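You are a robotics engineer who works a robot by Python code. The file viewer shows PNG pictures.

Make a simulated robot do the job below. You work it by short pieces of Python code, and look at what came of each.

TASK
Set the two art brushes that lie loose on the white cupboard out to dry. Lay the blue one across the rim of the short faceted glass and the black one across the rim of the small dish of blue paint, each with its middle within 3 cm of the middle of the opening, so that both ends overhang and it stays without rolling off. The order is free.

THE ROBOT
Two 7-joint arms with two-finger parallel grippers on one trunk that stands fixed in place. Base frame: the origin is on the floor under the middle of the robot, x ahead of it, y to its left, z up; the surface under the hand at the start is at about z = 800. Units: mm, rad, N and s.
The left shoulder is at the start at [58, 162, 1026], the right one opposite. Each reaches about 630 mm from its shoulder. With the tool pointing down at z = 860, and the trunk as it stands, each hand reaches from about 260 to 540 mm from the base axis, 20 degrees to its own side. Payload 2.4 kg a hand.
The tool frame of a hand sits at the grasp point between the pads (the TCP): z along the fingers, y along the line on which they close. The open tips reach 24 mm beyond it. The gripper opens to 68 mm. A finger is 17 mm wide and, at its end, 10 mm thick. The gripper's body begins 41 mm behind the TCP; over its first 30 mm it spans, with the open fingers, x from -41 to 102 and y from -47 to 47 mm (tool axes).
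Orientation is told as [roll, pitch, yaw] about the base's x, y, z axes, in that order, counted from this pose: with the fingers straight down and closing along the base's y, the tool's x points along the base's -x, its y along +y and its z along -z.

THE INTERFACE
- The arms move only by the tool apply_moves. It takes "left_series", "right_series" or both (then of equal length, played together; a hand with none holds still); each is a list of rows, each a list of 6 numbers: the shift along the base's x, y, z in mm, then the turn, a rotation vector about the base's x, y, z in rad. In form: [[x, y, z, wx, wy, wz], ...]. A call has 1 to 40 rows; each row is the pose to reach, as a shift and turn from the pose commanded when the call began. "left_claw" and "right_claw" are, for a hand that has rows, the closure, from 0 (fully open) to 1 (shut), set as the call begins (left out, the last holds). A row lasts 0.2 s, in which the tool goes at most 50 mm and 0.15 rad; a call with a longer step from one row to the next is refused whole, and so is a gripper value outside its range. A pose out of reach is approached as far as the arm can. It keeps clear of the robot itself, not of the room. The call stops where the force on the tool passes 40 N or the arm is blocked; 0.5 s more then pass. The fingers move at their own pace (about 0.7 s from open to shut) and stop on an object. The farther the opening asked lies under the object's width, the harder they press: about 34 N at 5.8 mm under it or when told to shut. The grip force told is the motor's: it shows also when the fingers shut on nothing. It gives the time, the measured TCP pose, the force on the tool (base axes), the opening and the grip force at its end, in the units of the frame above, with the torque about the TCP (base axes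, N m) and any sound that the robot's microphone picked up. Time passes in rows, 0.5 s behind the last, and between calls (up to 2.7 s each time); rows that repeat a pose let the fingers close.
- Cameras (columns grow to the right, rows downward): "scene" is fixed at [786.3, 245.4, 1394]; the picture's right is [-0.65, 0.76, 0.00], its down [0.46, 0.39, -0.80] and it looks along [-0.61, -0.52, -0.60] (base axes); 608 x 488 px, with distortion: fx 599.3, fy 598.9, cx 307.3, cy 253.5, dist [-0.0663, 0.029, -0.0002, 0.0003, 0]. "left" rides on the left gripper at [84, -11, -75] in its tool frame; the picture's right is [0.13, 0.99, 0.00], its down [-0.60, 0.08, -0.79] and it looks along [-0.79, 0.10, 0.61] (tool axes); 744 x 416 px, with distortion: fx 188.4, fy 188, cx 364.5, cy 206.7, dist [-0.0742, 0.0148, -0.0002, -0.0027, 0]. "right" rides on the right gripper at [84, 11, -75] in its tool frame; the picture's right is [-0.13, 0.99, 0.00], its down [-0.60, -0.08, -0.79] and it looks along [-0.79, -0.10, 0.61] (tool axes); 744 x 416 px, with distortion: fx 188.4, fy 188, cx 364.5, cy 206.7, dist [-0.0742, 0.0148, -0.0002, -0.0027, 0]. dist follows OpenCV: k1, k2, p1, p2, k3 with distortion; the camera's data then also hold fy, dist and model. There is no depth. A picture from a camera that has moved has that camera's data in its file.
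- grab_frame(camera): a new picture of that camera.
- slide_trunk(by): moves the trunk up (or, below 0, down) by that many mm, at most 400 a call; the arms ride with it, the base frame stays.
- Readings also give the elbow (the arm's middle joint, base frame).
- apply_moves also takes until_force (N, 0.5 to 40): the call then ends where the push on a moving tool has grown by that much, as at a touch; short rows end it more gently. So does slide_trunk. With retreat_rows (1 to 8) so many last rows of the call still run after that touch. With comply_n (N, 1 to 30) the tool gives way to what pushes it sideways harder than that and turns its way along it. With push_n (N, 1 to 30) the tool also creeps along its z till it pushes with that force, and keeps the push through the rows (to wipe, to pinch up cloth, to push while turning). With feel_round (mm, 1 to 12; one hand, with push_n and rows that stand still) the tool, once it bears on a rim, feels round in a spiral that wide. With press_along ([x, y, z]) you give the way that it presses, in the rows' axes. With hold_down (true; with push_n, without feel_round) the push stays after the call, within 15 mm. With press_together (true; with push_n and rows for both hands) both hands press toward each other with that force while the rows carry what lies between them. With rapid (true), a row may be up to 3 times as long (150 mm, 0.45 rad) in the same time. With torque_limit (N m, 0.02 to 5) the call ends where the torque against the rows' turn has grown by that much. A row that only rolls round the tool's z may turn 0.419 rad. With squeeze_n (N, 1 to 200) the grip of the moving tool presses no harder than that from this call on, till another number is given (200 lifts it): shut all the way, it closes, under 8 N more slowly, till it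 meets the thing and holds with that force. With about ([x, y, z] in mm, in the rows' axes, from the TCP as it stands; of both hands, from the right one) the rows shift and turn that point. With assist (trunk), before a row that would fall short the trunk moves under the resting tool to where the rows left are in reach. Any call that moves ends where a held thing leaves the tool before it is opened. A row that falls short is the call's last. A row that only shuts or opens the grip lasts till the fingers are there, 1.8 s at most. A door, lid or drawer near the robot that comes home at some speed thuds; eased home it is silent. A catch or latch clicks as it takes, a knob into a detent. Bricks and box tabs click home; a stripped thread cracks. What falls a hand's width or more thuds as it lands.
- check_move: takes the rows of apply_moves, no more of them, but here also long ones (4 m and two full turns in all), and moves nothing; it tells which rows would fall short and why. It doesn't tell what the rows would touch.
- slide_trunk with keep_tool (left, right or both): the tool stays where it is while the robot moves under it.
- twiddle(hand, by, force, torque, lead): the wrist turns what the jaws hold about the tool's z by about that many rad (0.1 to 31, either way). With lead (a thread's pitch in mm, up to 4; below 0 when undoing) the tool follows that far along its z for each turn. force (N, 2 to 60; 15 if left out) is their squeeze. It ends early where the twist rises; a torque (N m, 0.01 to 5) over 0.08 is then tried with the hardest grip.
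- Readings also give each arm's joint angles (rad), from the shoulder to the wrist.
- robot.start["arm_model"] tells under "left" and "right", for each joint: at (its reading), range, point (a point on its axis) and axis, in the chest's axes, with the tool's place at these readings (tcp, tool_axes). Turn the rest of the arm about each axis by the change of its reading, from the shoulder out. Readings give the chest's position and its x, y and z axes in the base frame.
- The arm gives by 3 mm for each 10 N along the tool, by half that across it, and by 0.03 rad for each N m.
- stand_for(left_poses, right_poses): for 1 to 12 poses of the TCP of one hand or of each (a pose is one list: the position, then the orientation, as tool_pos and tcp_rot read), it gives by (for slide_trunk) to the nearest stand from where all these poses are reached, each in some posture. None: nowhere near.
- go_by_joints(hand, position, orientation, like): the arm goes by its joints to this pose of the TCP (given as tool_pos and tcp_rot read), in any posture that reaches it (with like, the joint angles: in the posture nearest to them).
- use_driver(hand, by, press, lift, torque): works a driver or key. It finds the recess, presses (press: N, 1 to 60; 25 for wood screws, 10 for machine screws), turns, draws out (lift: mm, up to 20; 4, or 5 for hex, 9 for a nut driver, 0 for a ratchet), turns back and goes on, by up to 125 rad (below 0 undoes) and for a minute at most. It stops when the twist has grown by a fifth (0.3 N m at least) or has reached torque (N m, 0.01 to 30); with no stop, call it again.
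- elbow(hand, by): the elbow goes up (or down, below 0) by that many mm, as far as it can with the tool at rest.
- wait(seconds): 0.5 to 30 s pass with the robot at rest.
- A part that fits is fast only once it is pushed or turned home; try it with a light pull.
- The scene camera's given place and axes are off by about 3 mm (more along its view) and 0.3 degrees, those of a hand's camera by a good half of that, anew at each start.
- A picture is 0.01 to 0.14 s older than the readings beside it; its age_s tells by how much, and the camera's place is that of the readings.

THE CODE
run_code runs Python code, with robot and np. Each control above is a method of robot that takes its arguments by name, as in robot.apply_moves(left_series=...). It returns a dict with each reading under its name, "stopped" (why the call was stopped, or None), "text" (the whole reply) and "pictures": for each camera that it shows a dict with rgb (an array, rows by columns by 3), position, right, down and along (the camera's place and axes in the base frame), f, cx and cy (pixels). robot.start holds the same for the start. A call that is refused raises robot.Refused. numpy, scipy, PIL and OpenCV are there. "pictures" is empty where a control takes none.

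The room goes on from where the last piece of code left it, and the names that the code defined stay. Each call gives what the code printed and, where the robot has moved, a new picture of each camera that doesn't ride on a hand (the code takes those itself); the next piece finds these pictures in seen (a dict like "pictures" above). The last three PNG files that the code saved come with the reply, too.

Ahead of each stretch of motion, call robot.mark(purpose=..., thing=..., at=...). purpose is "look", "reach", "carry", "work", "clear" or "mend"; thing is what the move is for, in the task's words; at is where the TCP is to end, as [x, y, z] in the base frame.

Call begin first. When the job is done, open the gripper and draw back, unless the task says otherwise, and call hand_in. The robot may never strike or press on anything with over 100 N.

Request:
begin()

```text
The code runs in /workdir/runs/start0.
t: 0.0
left_tool_pos: [276.2, -22.2, 1135.8]
left_tcp_rot: [0.001, 0.0, 0.003]
left_ft_force: [0.8, 0.5, -0.2]
left_torque: [-0.02, 0.0, 0.0]
left_width: 67.8
left_gripper_force: 0.1
left_joint angles: [2.471, 0.134, -1.321, 1.328, 2.274, -2.009, 1.457]
left_elbow: [231.5, 168.2, 1193.3]
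right_tool_pos: [207.2, -254.8, 1029.0]
right_tcp_rot: [0.0, 0.0, 0.003]
right_ft_force: [-0.4, -0.1, 0.0]
right_torque: [0.0, 0.0, -0.02]
right_width: 68.0
right_gripper_force: 0.1
right_joint angles: [0.419, 1.812, 0.504, 2.272, 2.293, -1.953, 0.878]
right_elbow: [61.5, -391.9, 1101.7]
trunk travel left (down, up): [-241.0, 608.0]
chest position: [42.5, -2.1, 1028.6]
chest axes: [[0.9876, 0.0005, -0.1569], [-0.0002, 1.0, 0.0019], [0.1569, -0.0019, 0.9876]]
at 0 s; pictures: scene
```

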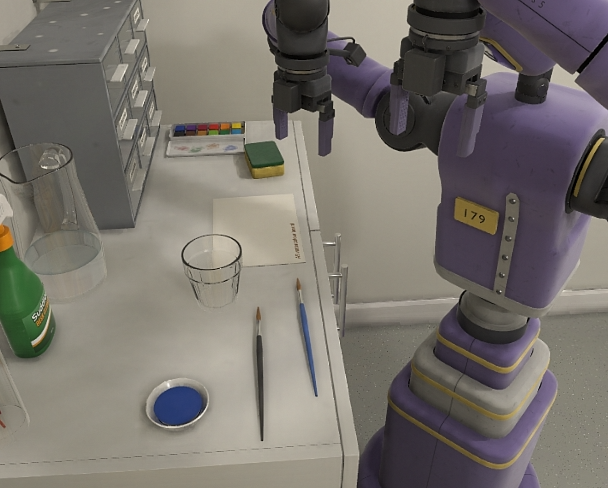

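```python
import cv2
from PIL import Image
print(robot.start.keys())
P={}
for c in ['scene','left','right']:
    r=robot.grab_frame(camera=c)
    p=r['pictures'][c]; P[c]=p
    print(c,{k:v for k,v in p.items() if k!='rgb'})
    im=Image.fromarray(p['rgb']); im=im.resize((im.width*2,im.height*2),Image.LANCZOS); im.save(c+'.png')
print(robot.start['arm_model'])
```

```text
dict_keys(['stopped', 'text', 't', 'left_tool_pos', 'left_tcp_rot', 'left_ft_force', 'left_torque', 'left_width', 'left_gripper_force', 'left_joint angles', 'left_elbow', 'right_tool_pos', 'right_tcp_rot', 'right_ft_force', 'right_torque', 'right_width', 'right_gripper_force', 'right_joint angles', 'right_elbow', 'trunk travel left (down, up)', 'chest position', 'chest axes', 'pictures', 'arm_model'])
scene {'position': array([ 786.3,  245.4, 1394. ]), 'right': array([-0.6467,  0.7627,  0.    ]), 'down': array([ 0.4607,  0.3907, -0.7969]), 'along': array([-0.6078, -0.5154, -0.6041]), 'f': 599.3, 'cx': 307.3, 'cy': 253.5, 'fy': 598.9, 'dist': array([-0.0663,  0.029 , -0.0002,  0.0003,  0.    ]), 'model': 'radial', 'age_s': 0.124}
left {'position': array([ 191.3,  -34.5, 1209.7]), 'right': array([-0.131 ,  0.9914,  0.001 ]), 'down': array([0.6055, 0.0792, 0.7919]), 'along': array([ 0.785 ,  0.1044, -0.6106]), 'f': 188.4, 'cx': 364.5, 'cy': 206.7, 'fy': 188.0, 'dist': array([-0.0742,  0.0148, -0.0002, -0.0027,  0.    ]), 'model': 'radial', 'age_s': 0.101}
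right {'position': array([ 124.2, -243.5, 1104.6]), 'right': array([ 1.280e-01,  9.918e-01, -4.000e-04]), 'down': array([ 0.6046, -0.0778,  0.7926]), 'along': array([ 0.7861, -0.1016, -0.6097]), 'f': 188.4, 'cx': 364.5, 'cy': 206.7, 'fy': 188.0, 'dist': array([-0.0742,  0.0148, -0.0002, -0.0027,  0.    ]), 'model': 'radial', 'age_s': 0.121}
{'left': {'at': [2.47156, 0.13439, -1.32034, 1.32785, 2.27469, -2.00818, 1.45648], 'range': [[-1.15192, 2.96706], [-0.40143, 2.56563], [-2.56563, 2.56563], [0.03491, 2.51327], [-2.86234, 2.86234], [-2.00713, 2.00713], [-3.00197, 3.00197]], 'point': [[16.0, 103.1, -0.3], [16.0, 164.2, -0.4], [59.9, 173.9, 55.4], [159.4, 171.4, 192.6], [178.3, 117.4, 241.7], [183.6, -17.5, 307.2], [192.4, -17.7, 253.0]], 'axis': [[-0.0003, -1.0, 0.0019], [-0.7863, 0.0014, 0.6179], [-0.6123, -0.1353, -0.7789], [0.7822, -0.2469, -0.572], [-0.0357, 0.8989, -0.4368], [-0.9804, -0.1162, -0.159], [-0.1603, 0.002, 0.9871]], 'slides': [False, False, False, False, False, False, False], 'tcp': [210.2, -17.9, 143.4], 'tool_axes': [[-0.9871, -0.0022, -0.1603], [-0.0018, 1.0, -0.0024], [0.1603, -0.002, -0.9871]]}, 'right': {'at': [0.41923, 1.8113, 0.50405, 2.27312, 2.29284, -1.95215, 0.8772], 'range': [[-1.15192, 2.96706], [-0.40143, 2.56563], [-2.56563, 2.56563], [0.03491, 2.51327], [-2.86234, 2.86234], [-2.00713, 2.00713], [-3.00197, 3.00197]], 'point': [[15.9, -99.1, 0.1], [15.9, -160.3, 0.2], [8.8, -229.9, 15.9], [8.3, -389.4, 73.2], [53.7, -356.3, 123.3], [132.7, -248.8, 192.3], [141.5, -249.0, 138.0]], 'axis': [[-0.0003, -1.0, 0.0019], [-0.9118, -0.0005, -0.4106], [-0.0981, -0.9708, 0.219], [-0.7895, 0.2098, 0.5767], [0.5258, 0.7159, 0.4593], [0.7594, -0.6384, 0.1258], [0.16, -0.0041, -0.9871]], 'slides': [False, False, False, False, False, False, False], 'tcp':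 [159.2, -249.5, 28.4], 'tool_axes': [[-0.9871, -0.0011, -0.16], [-0.0005, 1.0, -0.0043], [0.16, -0.0041, -0.9871]]}}
at 0 s; pictures: scene.png, left.png, right.png
```

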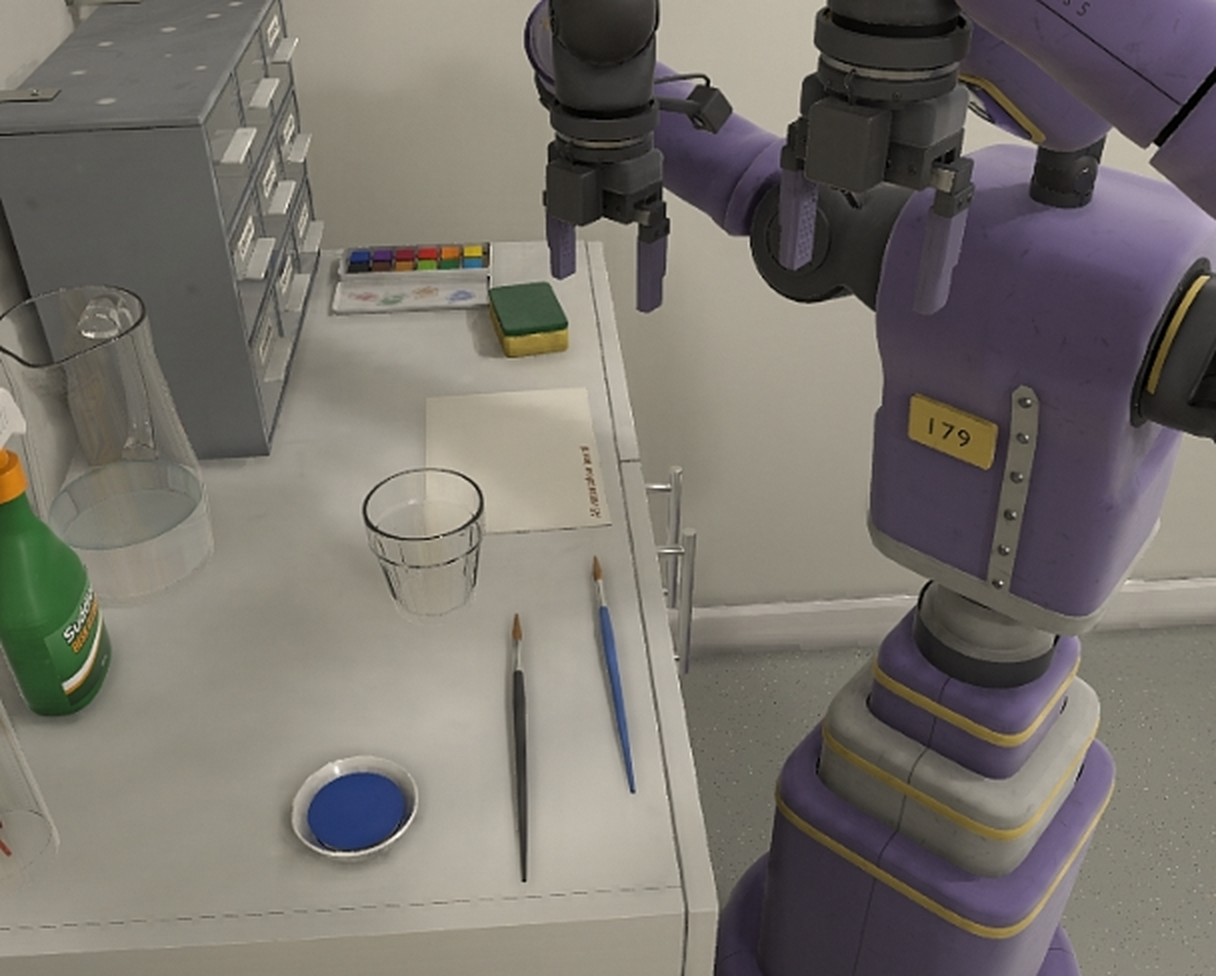

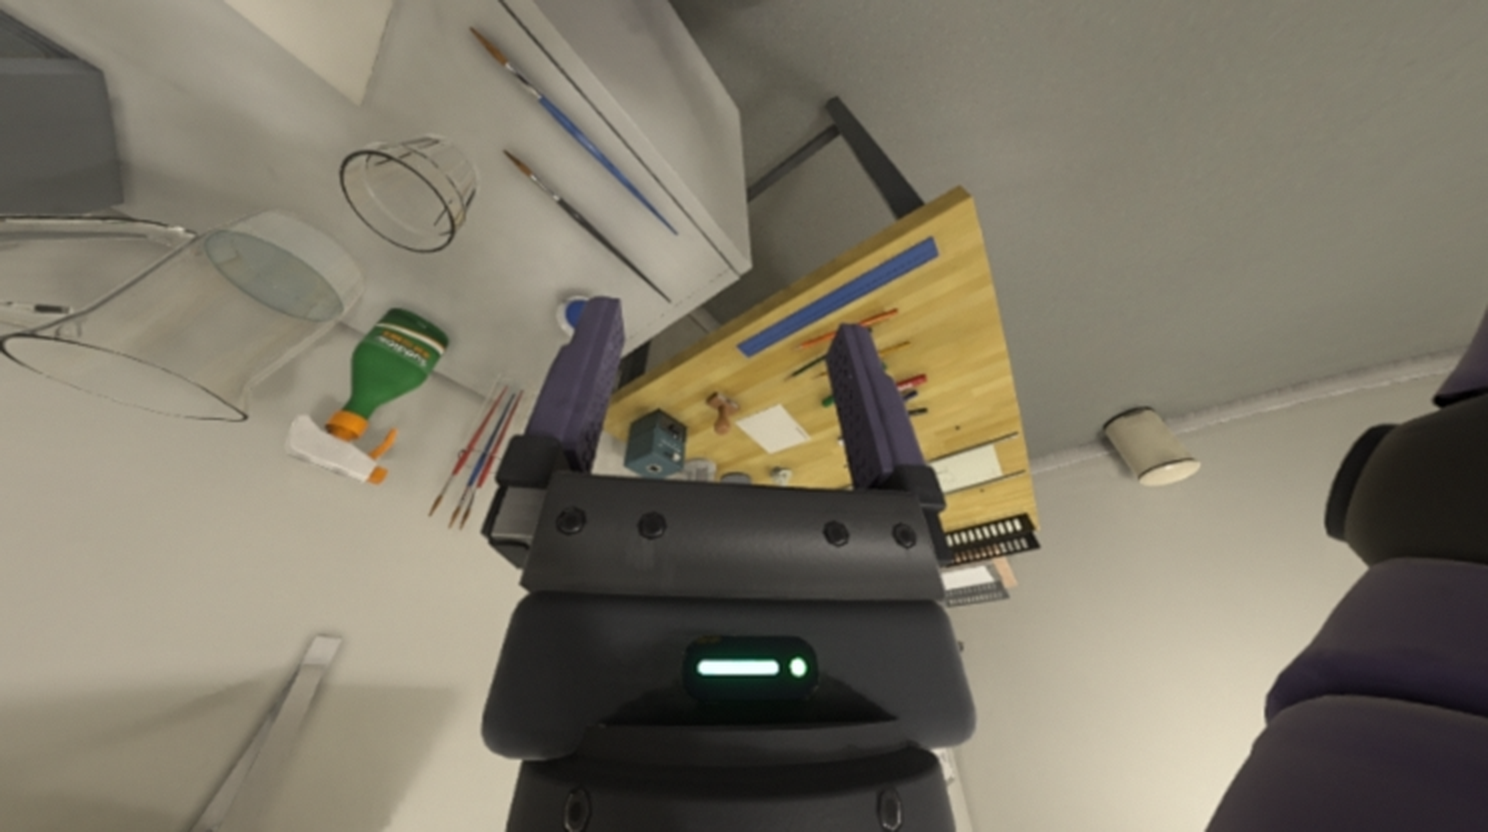

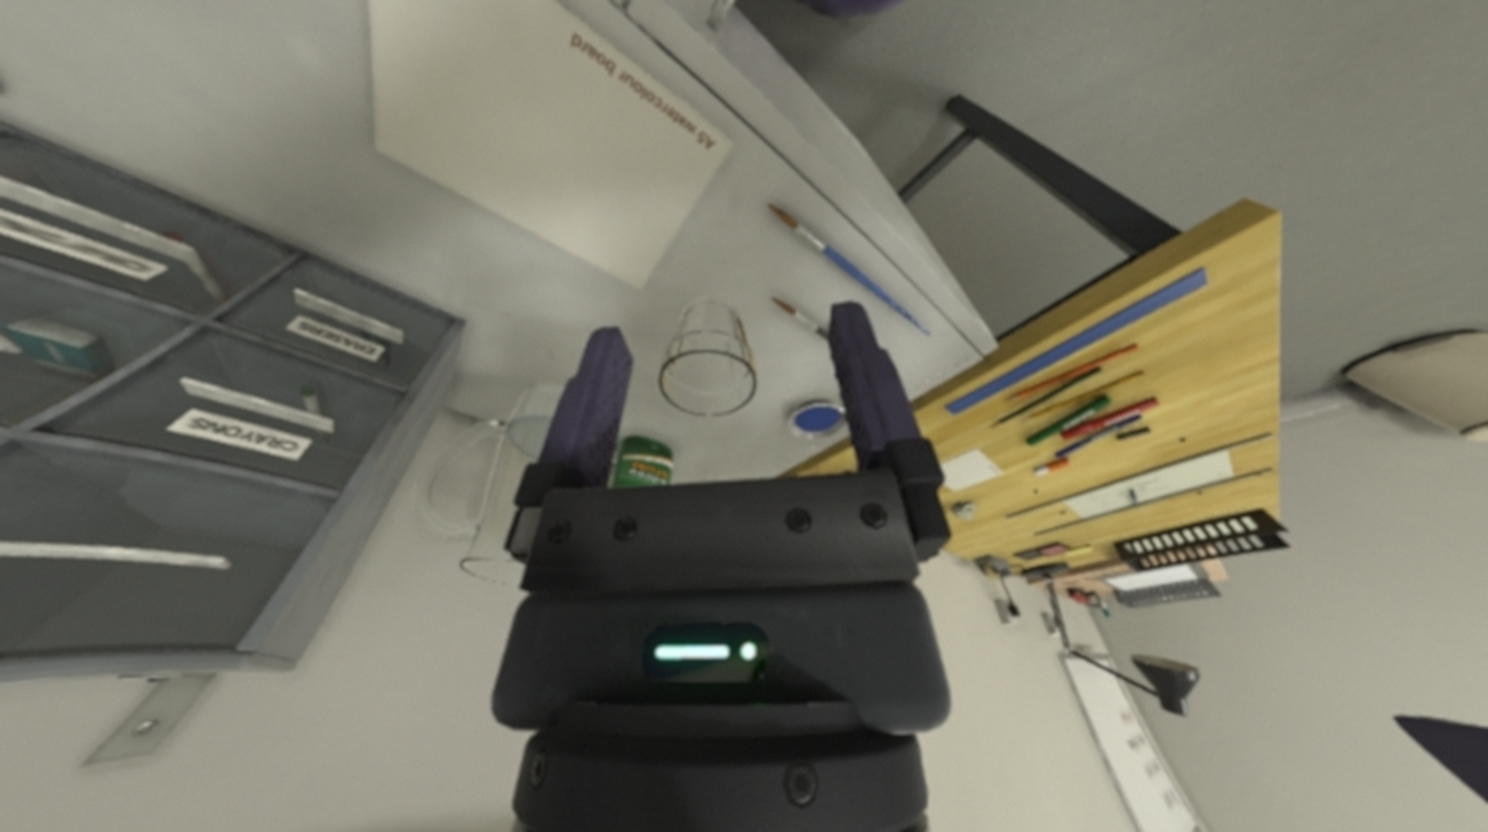

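```python
from PIL import ImageDraw
def crop(p,box,s,name,grid=10,marks=None):
    im=Image.fromarray(p['rgb']).crop(box).resize(((box[2]-box[0])*s,(box[3]-box[1])*s),Image.BICUBIC)
    d=ImageDraw.Draw(im)
    for x in range((box[0]//grid+1)*grid,box[2],grid):
        X=(x-box[0]+.5)*s; d.line([(X,0),(X,6)],fill='red'); d.text((X+2,6),str(x),fill='red')
    for y in range((box[1]//grid+1)*grid,box[3],grid):
        Y=(y-box[1]+.5)*s; d.line([(0,Y),(6,Y)],fill='red'); d.text((8,Y-5),str(y),fill='red')
    if marks is not None:
        for m in marks:
            X=(m[0]-box[0]+.5)*s;Y=(m[1]-box[1]+.5)*s
            d.ellipse([X-1.5,Y-1.5,X+1.5,Y+1.5],fill='magenta')
    im.save(name)
def K(p): return np.array([[p['f'],0,p['cx']],[0,p['fy'],p['cy']],[0,0,1.]])
def Rc(p):
    M=np.array([p['right'],p['down'],p['along']]).T
    u,s,v=np.linalg.svd(M); return u@v
def ray(p,uv):
    n=cv2.undistortPointsIter(np.array([[uv]],float),K(p),np.array(p['dist']),None,None,(3,100,1e-9))[0,0]
    d=Rc(p)@np.array([n[0],n[1],1]); return np.array(p['position'],float),d/np.linalg.norm(d)
def onz(p,uv,z):
    o,d=ray(p,uv); return o+d*(z-o[2])/d[2]
def proj(p,X):
    X=np.atleast_2d(np.array(X,float)); c=(X-p['position'])@Rc(p)
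    return cv2.projectPoints(c,np.zeros(3),np.zeros(3),K(p),np.array(p['dist']))[0][:,0]
def tri(obs):
    A=np.zeros((3,3));b=np.zeros(3)
    for p,uv in obs:
        o,d=ray(p,uv);M=np.eye(3)-np.outer(d,d);A+=M;b+=M@o
    X=np.linalg.solve(A,b)
    return X,[np.round(proj(p,X)[0]-uv,1) for p,uv in obs]
crop(P['scene'],(130,220,350,450),5,'a.png')
crop(P['left'],(160,0,360,180),6,'b.png')
crop(P['right'],(310,85,480,230),7,'c.png')
```

```text
at 0 s; pictures: a.png, b.png, c.png
```

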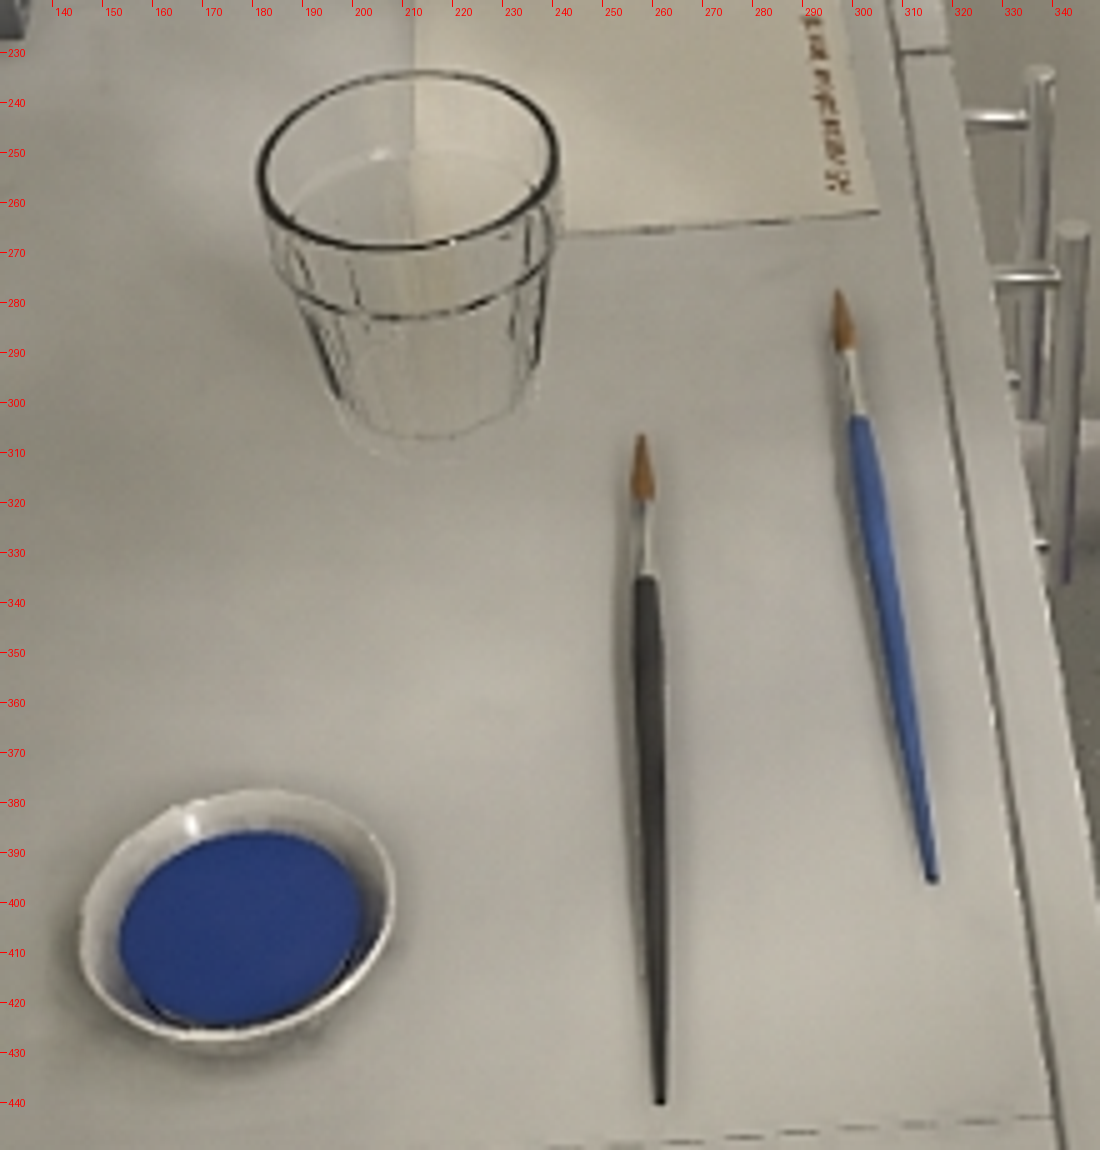

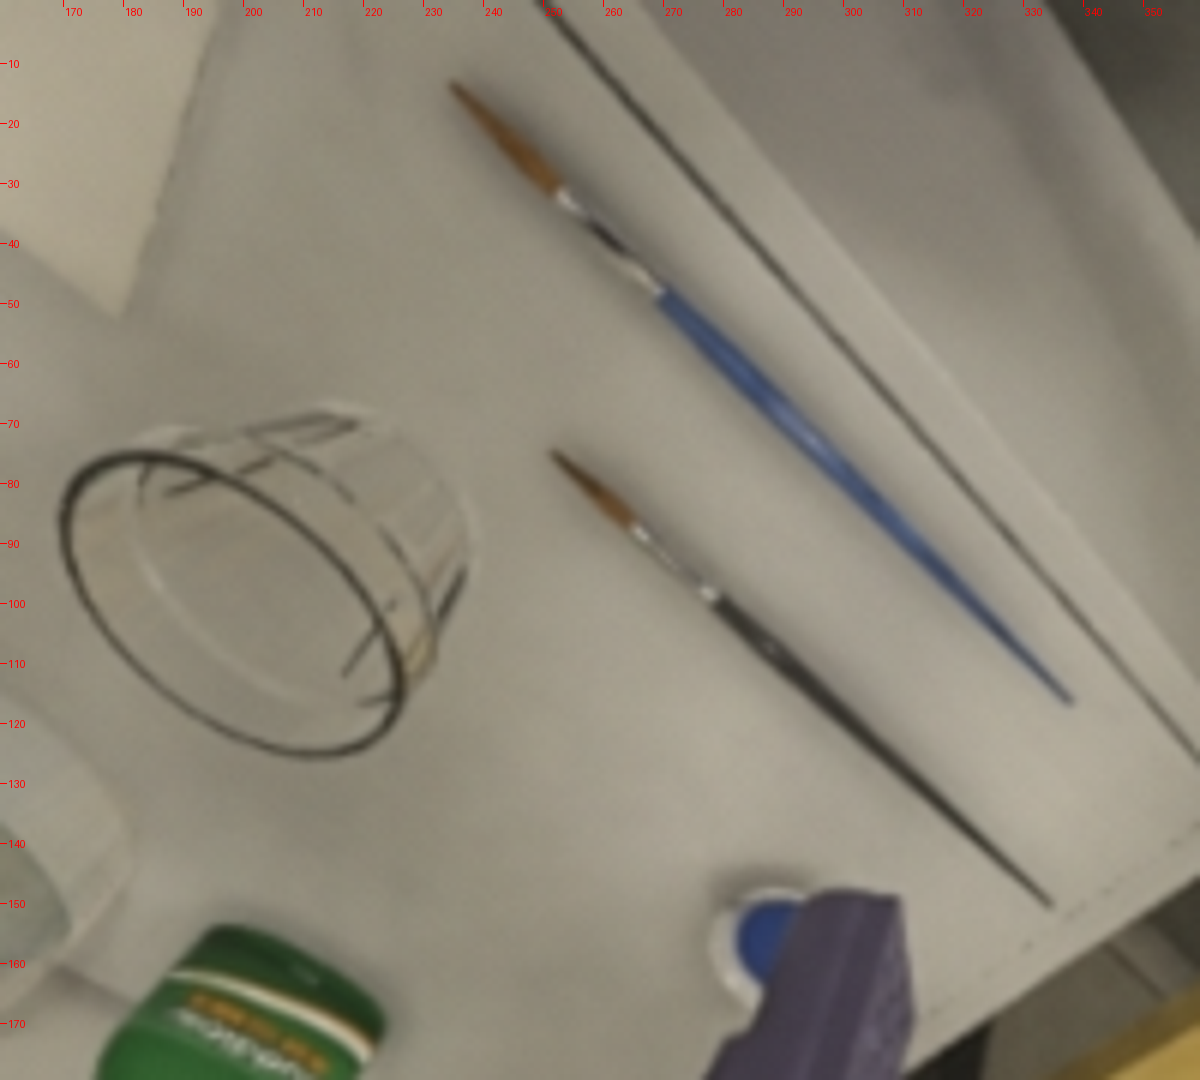

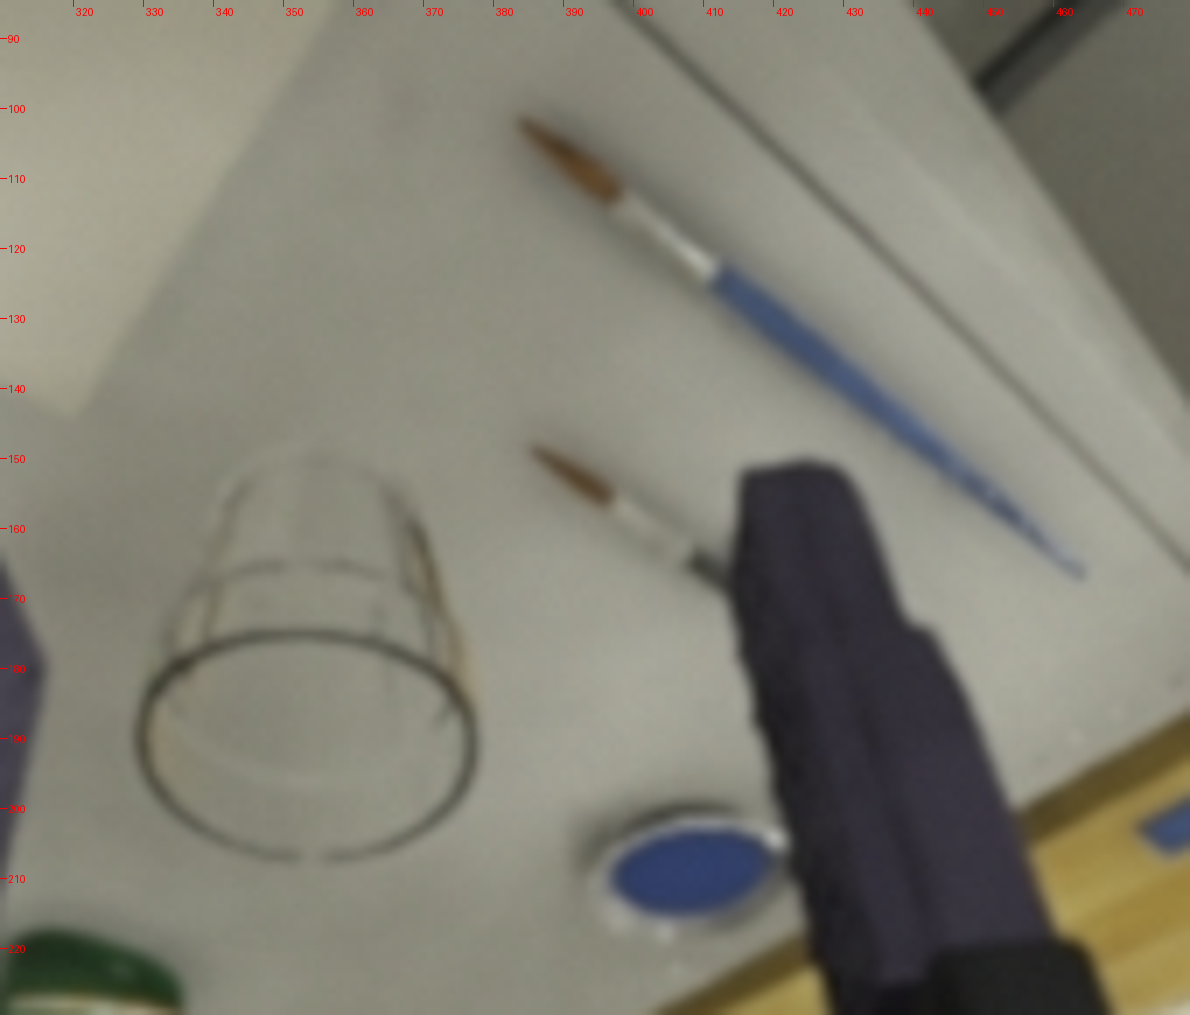

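```python
S,L,R=P['scene'],P['left'],P['right']
def cv(box,s): return lambda x,y: np.array([box[0]+x/s-.5,box[1]+y/s-.5])
a=cv((130,220),5);b=cv((160,0),6);c=cv((310,85),7)
pts={
'bl_tip':[(S,a(838,289)),(L,b(451,82)),(R,c(517,118))],
'bl_f1':[(S,a(846,349)),(L,b(557,192)),(R,c(617,197))],
'bl_f2':[(S,a(859,417)),(L,b(664,295)),(R,c(716,274))],
'bl_end':[(S,a(933,882)),(L,b(1074,705)),(R,c(1086,576))],
'bk_tip':[(S,a(641,433)),(L,b(551,452)),(R,c(530,446))],
'bk_f1':[(S,a(644,501)),(L,b(633,524)),(R,c(612,499))],
'bk_f2':[(S,a(647,576)),(L,b(718,601)),(R,c(692,558))],
'bk_end':[(S,a(660,1105)),(L,b(1053,907))],
'paper':[(S,a(879,211)),(R,np.array([733/2-.25,145/2-.25]))],
'paper2':[(L,b(122,319)),(R,c(76,417))],
'paint':[(S,a(240,927)),(R,c(691,872))],
}
X={}
for k,o in pts.items():
    X[k],e=tri(o);print(k,X[k].round(1),e)
for n in('bl','bk'):
    d=X[n+'_end']-X[n+'_tip'];print(n,np.linalg.norm(d),np.degrees(np.arctan2(d[1],d[0])),(X[n+'_end']+X[n+'_tip'])/2)
from scipy.optimize import least_squares
def fitc(obs,x0):
    def f(x): return [np.linalg.norm(onz(p,uv,x[2])[:2]-x[:2])-x[3] for p,uv in obs]
    r=least_squares(f,x0);return r.x.round(1),np.round(r.fun,1)
g=[(S,a(*q)) for q in [(261,180),(290,118),(350,82),(420,71),(500,88),(554,150),(520,210),(450,241),(380,248),(300,229)]]+[(L,b(*q)) for q in [(64,520),(90,470),(145,457),(220,478),(310,542),(380,625),(400,690),(370,742),(310,756),(220,728),(130,655),(80,585)]]+[(R,c(*q)) for q in [(142,738),(180,668),(300,633),(420,665),(474,742),(430,822),(310,858),(190,822)]]
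print(fitc(g,[390,-170,880,40]))
dsh=[(S,a(*q)) for q in [(80,935),(105,863),(180,803),(265,789),(350,815),(396,895),(370,968),(300,1023),(215,1042),(120,1012)]]
for z in (810,815,820,825,830):
    Q=np.array([onz(p,uv,z) for p,uv in dsh])
    r=least_squares(lambda x:np.linalg.norm(Q[:,:2]-x[:2],axis=1)-x[2],[480,-50,30]);print(z,r.x.round(1),r.fun.round(1))
print(fitc(dsh+[(L,b(*q)) for q in [(712,945),(730,900),(775,886),(730,990)]]+[(R,c(*q)) for q in [(595,885),(630,838),(700,817),(770,830),(615,920),(667,935)]],[480,-50,820,30]))
```

```text
bl_tip [ 249.2 -230.4  804.6] [array([ 0.2, -0.3]), array([0.3, 2.3]), array([ 0.1, -1.7])]
bl_f1 [ 269.2 -209.3  805.2] [array([ 0.4, -0.5]), array([0.4, 2.2]), array([-0.2, -1.5])]
bl_f2 [ 290.4 -185.6  805.6] [array([ 0.5, -0.4]), array([0. , 2.1]), array([-0.1, -1.5])]
bl_end [404.9 -64.3 797.6] [array([-0.5, -0.7]), array([0.1, 1.1]), array([ 0.2, -1.2])]
bk_tip [ 335.7 -231.7  803.7] [array([ 0.1, -0.4]), array([0.2, 1.3]), array([ 0. , -1.1])]
bk_f1 [ 355.6 -210.6  803.9] [array([ 0.4, -0.5]), array([0.3, 1.5]), array([-0.3, -1.1])]
bk_f2 [ 378.  -187.4  805.4] [array([ 0.6, -0.3]), array([-0. ,  1.5]), array([-0.2, -1.1])]
bk_end [496.5 -71.3 794.5] [array([-0.1, -0.1]), array([ 0., -0.])]
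paper [ 209.1 -250.4  801.1] [array([-1. , -0.2]), array([ 0.9, -0.9])]
paper2 [ 310.  -347.5  807. ] [array([-0.5,  0.8]), array([ 0.4, -0.9])]
paint [ 532.4 -179.   806.9] [array([-0.5, -0.3]), array([ 0.2, -0.2])]
bl 227.82598470974614 46.85148661992432 [ 327.03146528 -147.33411166  801.07201236]
bk 227.28118667380542 44.9414750624993 [ 416.11256119 -151.51517873  799.07517563]
(array([ 358.9, -293.6,  887.7,   41. ]), array([ 1.2,  0.4,  1.3,  0.4, -1.7, -0.8,  0.5,  0.6,  0.8,  1.5,  1.2,
        2.5,  3.1,  2.4, -0.1, -0.1, -0.3, -2.6, -2.8, -2.2, -2.1, -0.3,
       -1.6, -2.4, -2.8, -1.5,  0.2,  1.3,  2.9,  1.3]))
810 [ 530.4 -180.4   38.7] [-0.5 -0.2  1.   0.  -0.5 -0.3  0.1  0.4  0.3 -0.3]
815 [ 532.6 -176.7   38.4] [-0.5 -0.2  1.   0.  -0.5 -0.3  0.1  0.4  0.3 -0.3]
820 [ 534.7 -173.1   38. ] [-0.5 -0.2  1.   0.  -0.5 -0.3  0.1  0.4  0.3 -0.3]
825 [ 536.9 -169.4   37.7] [-0.5 -0.2  1.   0.  -0.5 -0.3  0.1  0.4  0.3 -0.3]
830 [ 539.1 -165.8   37.4] [-0.5 -0.1  0.9  0.  -0.5 -0.3  0.1  0.4  0.3 -0.3]
(array([ 530.4, -179.5,  811.5,   38.6]), array([-0.1, -0.1,  0.6, -0.5, -1.1, -0.5,  0.1,  0.8,  0.9,  0.3,  0.4,
        3.7,  4.9,  0.1, -1.8, -2.2, -2.4, -2.2, -0.7, -0. ]))
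at 0 s; pictures: none, as the robot has not moved
```

```python
c0=onz(S,(134.5,227),799);print('cab corner',c0, 'far',onz(S,(160,125),799))
for z in (1050,1080,1100,1120): print(z,proj(S,[c0[0],c0[1],z]))
print('jug base',onz(S,(66,272),799), 'jug top',tri([(S,np.array([36,162.])),(L,np.array([65,189.]))]))
print('spray',onz(S,(32,340),799))
y=np.radians(45)
poses=[[416,-152,824,0,0,y],[416,-152,900,0,0,y],[532,-178,840,0,0,y],[532,-178,890,0,0,y],[327,-147,824,0,0,y],[327,-147,940,0,0,y],[359,-294,912,0,0,y],[359,-294,980,0,0,y]]
print(robot.stand_for(right_poses=poses)['text'])
p0=np.array(robot.start['right_tool_pos'])
rows=[list(np.array(q[:3])-p0)+[0,0,q[5]] for q in [poses[1],poses[0],poses[1],poses[3],poses[2],poses[3],[327,-147,890,0,0,y],poses[4],poses[5],[359,-294,940,0,0,y],poses[6],poses[7]]]
print(robot.check_move(right_series=rows)['text'])
crop(S,(250,0,400,170),6,'a.png')
```

```text
cab corner [ 325.1162371  -543.50166044  799.        ] far [  32.43851884 -840.87662757  799.        ]
1050 [[106.46324325  90.36103506]]
1080 [[102.58533053  71.08391185]]
1100 [[99.92695587 57.82333724]]
1120 [[97.20746184 44.22197402]]
jug base [ 473.92815895 -524.19780961  799.        ] jug top (array([ 473.68857815, -512.5992575 , 1002.25740564]), [array([-0.4, -1. ]), array([ 1.4, -0.5])])
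spray [ 589.25282316 -426.16264368  799.        ]
by: None
right hand would fall short: row 4, 5, 6, 7 (row 4: joint 1, 2 at its end (1 is at the shoulder); short by 75.0 mm and 0.0 rad; another posture of the arm reaches the last pose; with assist the robot looks for a place from which the rows are in reach)
at 0 s; pictures: scene, a.png
```

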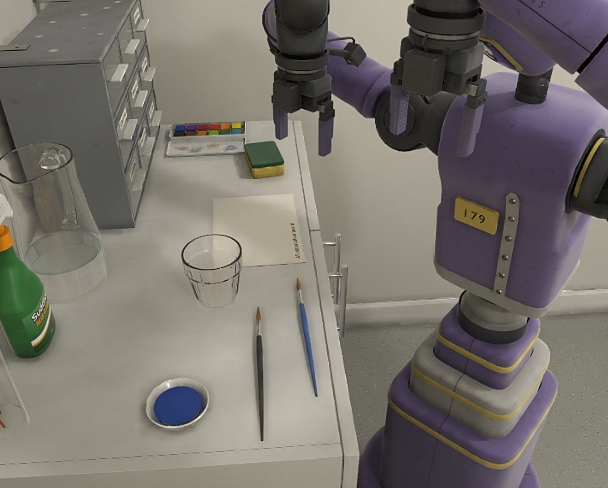

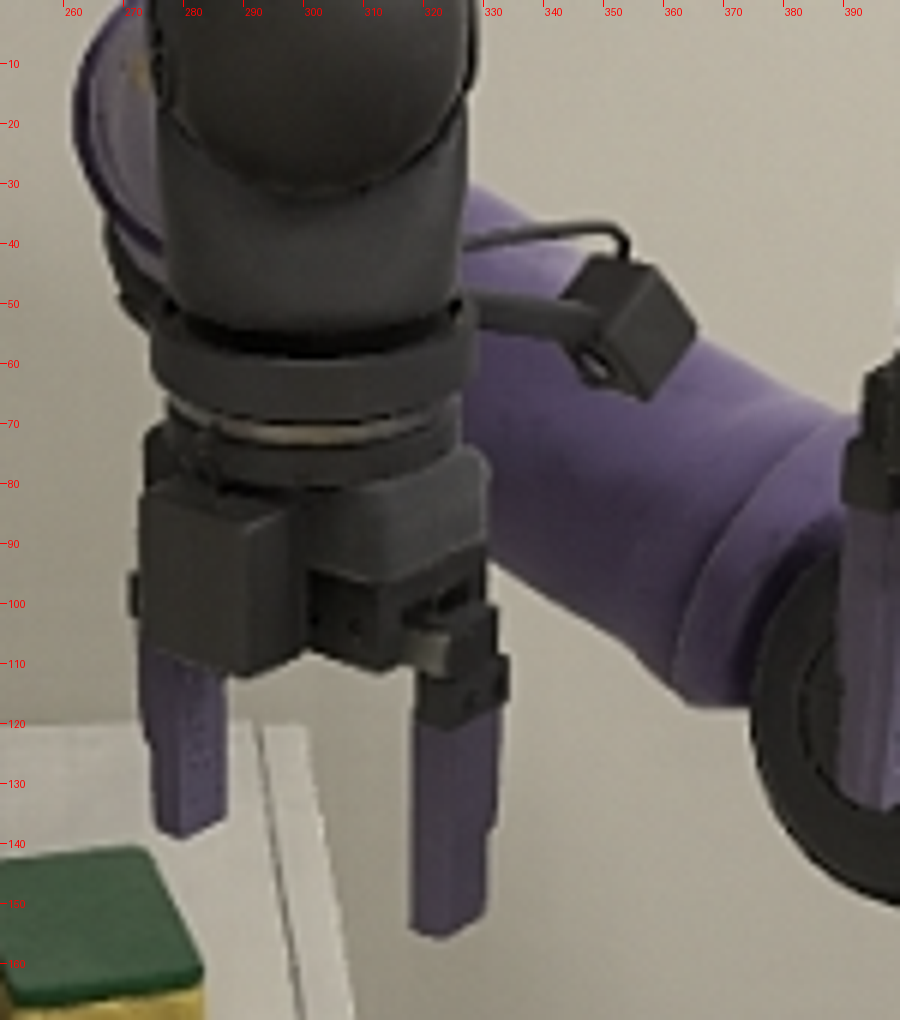

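```python
from scipy.spatial.transform import Rotation as Rot
def RR(yaw,pitch): return Rot.from_euler('xyz',[0,pitch,yaw],degrees=True)
print(robot.stand_for(right_poses=[[532,-178,840,0,0,0]])['text'])
R0=Rot.from_euler('xyz',robot.start['right_tcp_rot'])
def rw(p,r): return list(np.array(p,float)-p0)+list((r*R0.inv()).as_rotvec())
for pit in (-8,-10,-12,-15,-18):
  for yd in (0,15,30,45):
    rows=[rw([330,-190,980],RR(30,pit*.7)),rw([414,-154,890],RR(45,pit)),rw([414,-154,824],RR(45,pit)),rw([414,-154,870],RR(45,pit)),rw([524,-180,870],RR(yd,pit)),rw([524,-180,838],RR(yd,pit)),rw([520,-180,890],RR(yd,pit)),rw([327,-147,900],RR(47,0)),rw([327,-147,824],RR(47,0)),rw([327,-147,940],RR(47,0)),rw([359,-294,940],RR(47,0)),rw([359,-294,910],RR(47,0)),rw([340,-280,1000],RR(47,0))]
    print(pit,yd,robot.check_move(right_series=rows)['text'])
```

```text
by: None
-8 0 right hand would fall short: row 5, 6, 7 (row 5: joint 1, 2 at its end (1 is at the shoulder); short by 38.0 mm and 0.262 rad; another posture of the arm reaches the last pose; with assist the robot looks for a place from which the rows are in reach)
-8 15 right hand would fall short: row 5, 6, 7 (row 5: joint 1, 2 at its end (1 is at the shoulder); short by 38.0 mm and 0.192 rad; another posture of the arm reaches the last pose; with assist the robot looks for a place from which the rows are in reach)
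-8 30 right hand would fall short: row 5, 6, 7 (row 5: joint 1, 2 at its end (1 is at the shoulder); short by 39.0 mm and 0.087 rad; another posture of the arm reaches the last pose; with assist the robot looks for a place from which the rows are in reach)
-8 45 right hand would fall short: row 5, 6, 7 (row 5: joint 1, 2 at its end (1 is at the shoulder); short by 39.0 mm and 0.0 rad; another posture of the arm reaches the last pose; with assist the robot looks for a place from which the rows are in reach)
-10 0 right hand would fall short: row 5, 6, 7 (row 5: joint 1, 2 at its end (1 is at the shoulder); short by 30.0 mm and 0.209 rad; another posture of the arm reaches the last pose; with assist the robot looks for a place from which the rows are in reach)
-10 15 right hand would fall short: row 5, 6, 7 (row 5: joint 1, 2 at its end (1 is at the shoulder); short by 29.0 mm and 0.14 rad; another posture of the arm reaches the last pose; with assist the robot looks for a place from which the rows are in reach)
-10 30 right hand would fall short: row 5, 6, 7 (row 5: joint 1, 2 at its end (1 is at the shoulder); short by 32.0 mm and 0.07 rad; another posture of the arm reaches the last pose; with assist the robot looks for a place from which the rows are in reach)
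-10 45 right hand would fall short: row 5, 6, 7 (row 5: joint 1, 2 at its end (1 is at the shoulder); short by 34.0 mm and 0.0 rad; another posture of the arm reaches the last pose; with assist the robot looks for a place from which the rows are in reach)
-12 0 right hand would fall short: row 5, 6, 7 (row 5: joint 1, 2 at its end (1 is at the shoulder); short by 24.0 mm and 0.175 rad; another posture of the arm reaches the last pose; with assist the robot looks for a place from which the rows are in reach)
-12 15 right hand would fall short: row 5, 6, 7 (row 5: joint 1, 2 at its end (1 is at the shoulder); short by 23.0 mm and 0.105 rad; another posture of the arm reaches the last pose; with assist the robot looks for a place from which the rows are in reach)
-12 30 right hand would fall short: row 5, 6, 7 (row 5: joint 1, 2 at its end (1 is at the shoulder); short by 25.0 mm and 0.052 rad; another posture of the arm reaches the last pose; with assist the robot looks for a place from which the rows are in reach)
-12 45 right hand would fall short: row 5, 6, 7 (row 5: joint 1, 2 at its end (1 is at the shoulder); short by 27.0 mm and 0.0 rad; another posture of the arm reaches the last pose; with assist the robot looks for a place from which the rows are in reach)
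-15 0 right hand would fall short: row 5, 6, 7 (row 5: joint 1, 2 at its end (1 is at the shoulder); short by 16.0 mm and 0.105 rad; another posture of the arm reaches the last pose; with assist the robot looks for a place from which the rows are in reach)
-15 15 right hand would fall short: row 5, 6, 7 (row 5: joint 1, 2 at its end (1 is at the shoulder); short by 13.0 mm and 0.052 rad; another posture of the arm reaches the last pose; with assist the robot looks for a place from which the rows are in reach)
-15 30 right hand would fall short: row 5, 6, 7 (row 5: joint 1, 2 at its end (1 is at the shoulder); short by 15.0 mm and 0.035 rad; another posture of the arm reaches the last pose; with assist the robot looks for a place from which the rows are in reach)
-15 45 right hand would fall short: row 5, 6, 7 (row 5: joint 1, 2 at its end (1 is at the shoulder); short by 19.0 mm and 0.0 rad; another posture of the arm reaches the last pose; with assist the robot looks for a place from which the rows are in reach)
-18 0 right hand would fall short: row 5, 6, 7 (row 5: joint 1, 2 at its end (1 is at the shoulder); short by 8.0 mm and 0.052 rad; another posture of the arm reaches the last pose; with assist the robot looks for a place from which the rows are in reach)
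-18 15 right hand would fall short: row 5, 6 (row 5: joint 1, 2 at its end (1 is at the shoulder); short by 3.0 mm and 0.017 rad; another posture of the arm reaches the last pose; with assist the robot looks for a place from which the rows are in reach)
-18 30 right hand would fall short: row 5, 6 (row 5: joint 1, 2 at its end (1 is at the shoulder); short by 6.0 mm and 0.017 rad; another posture of the arm reaches the last pose; with assist the robot looks for a place from which the rows are in reach)
-18 45 right hand would fall short: row 5, 6, 7 (row 5: joint 1, 2 at its end (1 is at the shoulder); short by 11.0 mm and 0.0 rad; another posture of the arm reaches the last pose; with assist the robot looks for a place from which the rows are in reach)
at 0 s; pictures: scene
```

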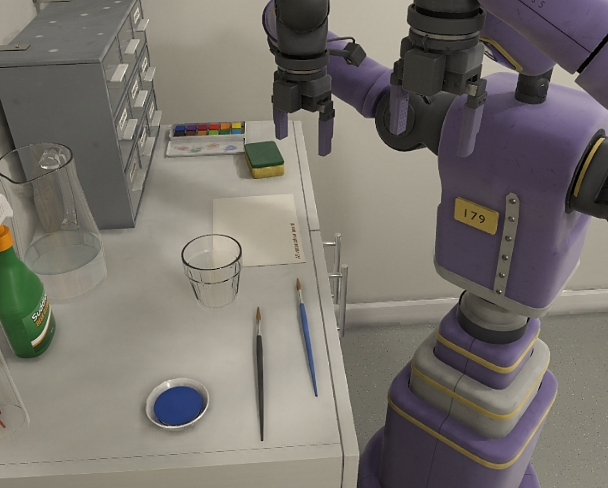

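```python
AM=robot.start['arm_model']['right']
Cp=np.array(robot.start['chest position']);Ca=np.array(robot.start['chest axes']).T
rng=np.array(AM['range']);q0=np.array(AM['at'])
def fk(q,AM=AM):
    Rm=np.eye(3);t=np.zeros(3);pts=[]
    for i in range(7):
        pt=np.array(AM['point'][i]);ax=np.array(AM['axis'][i]);ax/=np.linalg.norm(ax)
        pts.append(Cp+Ca@(Rm@pt+t))
        r=Rot.from_rotvec(ax*(q[i]-AM['at'][i])).as_matrix()
        t=Rm@(pt-r@pt)+t;Rm=Rm@r
    return Cp+Ca@(Rm@np.array(AM['tcp'])+t),Ca@Rm@np.array(AM['tool_axes']).T,np.array(pts)
print(fk(q0))
T0=np.diag([-1.,1,-1])
def ik(p,r,qi,w=0.02):
    Rt=r.as_matrix()@T0
    def f(q):
        x,Rm,_=fk(q);return np.r_[(x-p)/10,Rot.from_matrix(Rm@Rt.T).as_rotvec()*20,w*(q-qi)]
    s=least_squares(f,np.clip(qi,rng[:,0]+1e-3,rng[:,1]-1e-3),bounds=(rng[:,0],rng[:,1]))
    return s.x,np.linalg.norm(s.fun[:6])
np.set_printoptions(suppress=True,precision=2,linewidth=150)
rs=np.random.RandomState(0)
for nm,p,r in [('dish',[528,-179,838],RR(10,-12)),('grasp',[414,-154,824],RR(45,-12))]:
    print(nm)
    for k in range(14):
        q,e=ik(np.array(p),r,rs.uniform(rng[:,0],rng[:,1]))
        if e<.05: print(q,fk(q)[2][3].round())
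for pit in (-6,-8,-10,-12,-15):
    print(pit,robot.stand_for(right_poses=[[532,-178,840,0,np.radians(pit),0.1]])['text'])
```

```text
(array([ 204.23178, -251.57436, 1031.19531]), array([[-0.99996374, -0.00136847,  0.00314083],
       [-0.00128955,  1.00000792, -0.00214451],
       [-0.0031421 , -0.00226823, -0.99997175]]), array([[  58.23835, -101.19224, 1026.01576],
       [  58.26628, -162.39243, 1025.99824],
       [  53.73157, -232.02581, 1042.48531],
       [  62.26004, -391.63493, 1098.85019],
       [ 114.95115, -358.60742, 1141.26858],
       [ 203.77615, -251.19902, 1197.22213],
       [ 203.9474 , -251.29145, 1142.21435]]))
dish
[ 1.54  0.46 -1.26  0.9  -1.89  1.44 -2.92] [ 281. -247.  992.]
[ 1.26 -0.09  0.33  0.9   2.86  1.76  2.78] [ 283. -149.  941.]
[ 1.86  0.44 -2.04  0.9  -1.26  1.13 -2.92] [ 284. -243. 1044.]
[ 1.28  0.26 -0.47  0.9   0.56 -1.7   0.02] [ 280. -212.  947.]
[ 1.57 -0.37  1.33  0.9  -1.21 -1.46 -0.69] [ 289. -100.  995.]
[ 1.3  -0.19  0.56  0.9  -0.52 -1.71 -0.47] [ 284. -132.  949.]
[ 1.38  0.38 -0.83  0.9  -2.24  1.59 -3.  ] [ 280. -233.  965.]
[ 1.99 -0.23  2.44  0.9   0.94  1.    2.52] [ 292. -124. 1069.]
[ 1.33  0.33 -0.66  0.9   0.74 -1.65  0.09] [ 280. -224.  956.]
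[ 1.38  0.38 -0.83  0.9  -2.24  1.59 -3.  ] [ 280. -233.  965.]
grasp
[ 1.26  0.83 -1.1   1.76  1.28 -1.53  0.04] [ 223. -323.  957.]
[ 0.84  0.44 -0.36  1.76  0.79 -2.01 -0.24] [ 216. -256.  871.]
[ 0.99  0.67 -0.69  1.76  1.06 -1.78 -0.06] [ 219. -298.  909.]
[-1.15  2.33  1.04  1.76  1.67 -1.    0.1 ] [ 236. -321. 1061.]
[ 0.84  0.44 -0.36  1.76  0.79 -2.01 -0.24] [ 216. -256.  871.]
[ 1.77  0.87 -1.79  1.76  1.54 -1.17  0.1 ] [ 232. -329. 1028.]
-6 by: None
-8 by: -100.0
-10 by: -100.0
-12 by: -100.0
-15 by: -100.0
at 0 s; pictures: scene
```

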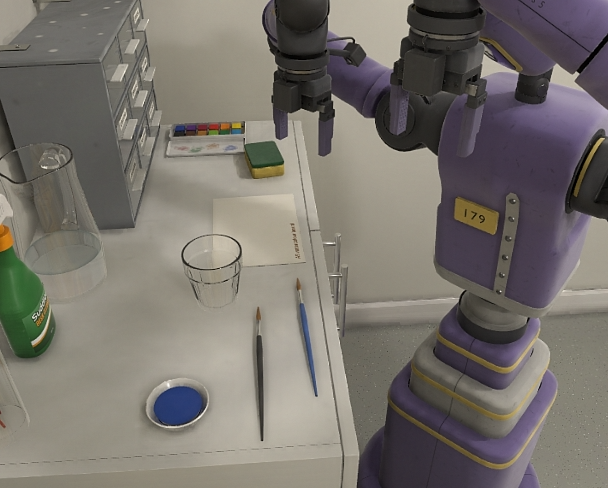

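```python
print(robot.stand_for(right_poses=[[416,-152,824,0,0,y]])['text'])
print(robot.stand_for(right_poses=[[526,-179,840,0,np.radians(-12),0.2]])['text'])
ql=np.array([1.77,0.87,-1.79,1.76,1.54,-1.17,0.1])
for pit in (-4,-6,-8,-10,-12,-15):
    for yd in (0,20,45):
        q,e=ik(np.array([530,-178,838]),RR(yd,pit),ql);print(pit,yd,q,round(e,3))
qa,e=ik(np.array([398,-168,925]),RR(45,-12),ql);print(qa,e)
for s in np.linspace(0,1,11):
    x,Rm,pp=fk(q0+(qa-q0)*s);print(x.round(),Rm[:,2],pp[3].round(),pp[5].round())
```

```text
by: 0.0
by: -100.0
-4 0 [ 1.7   0.23 -1.71  0.41  1.68 -1.43  0.18] 0.0
-4 20 [ 1.7   0.22 -1.69  0.36  1.69 -1.43 -0.2 ] 0.001
-4 45 [ 1.69  0.16 -1.73  0.23  1.77 -1.45 -0.72] 0.138
-6 0 [ 1.72  0.32 -1.73  0.59  1.67 -1.38  0.27] 0.0
-6 20 [ 1.71  0.31 -1.7   0.56  1.69 -1.38 -0.11] 0.0
-6 45 [ 1.69  0.26 -1.66  0.41  1.71 -1.42 -0.64] 0.0
-8 0 [ 1.73  0.37 -1.74  0.71  1.65 -1.33  0.34] 0.0
-8 20 [ 1.72  0.37 -1.71  0.68  1.68 -1.34 -0.05] 0.0
-8 45 [ 1.7   0.33 -1.66  0.54  1.72 -1.38 -0.58] 0.0
-10 0 [ 1.74  0.42 -1.75  0.8   1.63 -1.29  0.39] 0.0
-10 20 [ 1.72  0.42 -1.71  0.77  1.67 -1.29 -0.01] 0.0
-10 45 [ 1.7   0.38 -1.66  0.63  1.72 -1.34 -0.55] 0.0
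-12 0 [ 1.74  0.45 -1.76  0.88  1.61 -1.25  0.44] 0.0
-12 20 [ 1.72  0.46 -1.72  0.85  1.66 -1.25  0.03] 0.0
-12 45 [ 1.69  0.43 -1.65  0.7   1.73 -1.31 -0.53] 0.0
-15 0 [ 1.75  0.5  -1.77  0.99  1.56 -1.2   0.51] 0.0
-15 20 [ 1.73  0.52 -1.72  0.95  1.64 -1.19  0.08] 0.0
-15 45 [ 1.69  0.48 -1.64  0.79  1.73 -1.25 -0.5 ] 0.0
[ 2.    0.96 -1.68  1.83  1.74 -1.44  0.08] 8.72406130292296e-06
[ 204. -252. 1031.] [ 0. -0. -1.] [  62. -392. 1099.] [ 204. -251. 1197.]
[ 220. -256. 1020.] [ 0.03  0.12 -0.99] [  63. -398. 1077.] [ 215. -276. 1184.]
[ 239. -256. 1007.] [ 0.05  0.23 -0.97] [  70. -401. 1056.] [ 230. -294. 1168.]
[ 259. -251.  993.] [ 0.07  0.32 -0.94] [  83. -401. 1038.] [ 248. -304. 1150.]
[ 281. -241.  980.] [ 0.07  0.39 -0.92] [ 100. -399. 1024.] [ 269. -305. 1133.]
[ 303. -226.  968.] [ 0.07  0.42 -0.9 ] [ 120. -395. 1016.] [ 291. -296. 1118.]
[ 324. -209.  957.] [ 0.07  0.43 -0.9 ] [ 142. -388. 1014.] [ 313. -280. 1107.]
[ 344. -192.  947.] [ 0.07  0.4  -0.91] [ 163. -379. 1019.] [ 333. -259. 1098.]
[ 362. -177.  937.] [ 0.07  0.35 -0.93] [ 183. -368. 1029.] [ 350. -235. 1092.]
[ 380. -168.  930.] [ 0.1   0.26 -0.96] [ 200. -356. 1045.] [ 363. -212. 1089.]
[ 398. -168.  925.] [ 0.15  0.15 -0.98] [ 212. -343. 1066.] [ 374. -192. 1087.]
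at 0 s; pictures: scene
```

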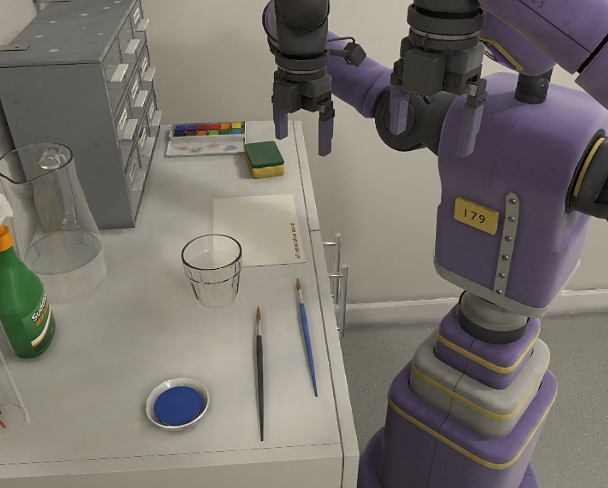

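```python
for pit in (-8,-10,-12,-15,-20):
    rows=[rw([414,-154,890],RR(45,pit)),rw([528,-179,838],RR(15,pit))]
    print(pit,robot.check_move(right_series=rows)['text'])
for pit in (-10,-12,-15,-20):
  for x in (490,500,510,520,530):
    print(pit,x,robot.stand_for(right_poses=[[x,-179,840,0,np.radians(pit),0.25]])['text'])
```

```text
-8 right hand would fall short: row 2 (row 2: joint 1, 2 at its end (1 is at the shoulder); short by 49.0 mm and 0.209 rad; another posture of the arm reaches the last pose; with assist the robot looks for a place from which the rows are in reach)
-10 right hand would fall short: row 2 (row 2: joint 1, 2 at its end (1 is at the shoulder); short by 42.0 mm and 0.175 rad; another posture of the arm reaches the last pose; with assist the robot looks for a place from which the rows are in reach)
-12 right hand would fall short: row 2 (row 2: joint 1, 2 at its end (1 is at the shoulder); short by 36.0 mm and 0.157 rad; another posture of the arm reaches the last pose; with assist the robot looks for a place from which the rows are in reach)
-15 right hand would fall short: row 2 (row 2: joint 1, 2 at its end (1 is at the shoulder); short by 26.0 mm and 0.105 rad; another posture of the arm reaches the last pose; with assist the robot looks for a place from which the rows are in reach)
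-20 right hand would fall short: row 2 (row 2: joint 1, 2 at its end (1 is at the shoulder); short by 12.0 mm and 0.052 rad; another posture of the arm reaches the last pose; with assist the robot looks for a place from which the rows are in reach)
-10 490 by: -100.0
-10 500 by: -100.0
-10 510 by: -100.0
-10 520 by: -100.0
-10 530 by: -100.0
-12 490 by: -100.0
-12 500 by: -100.0
-12 510 by: -100.0
-12 520 by: -100.0
-12 530 by: -100.0
-15 490 by: -100.0
-15 500 by: -100.0
-15 510 by: -100.0
-15 520 by: -100.0
-15 530 by: -100.0
-20 490 by: -100.0
-20 500 by: -100.0
-20 510 by: -100.0
-20 520 by: -100.0
-20 530 by: -100.0
at 0 s; pictures: scene
```

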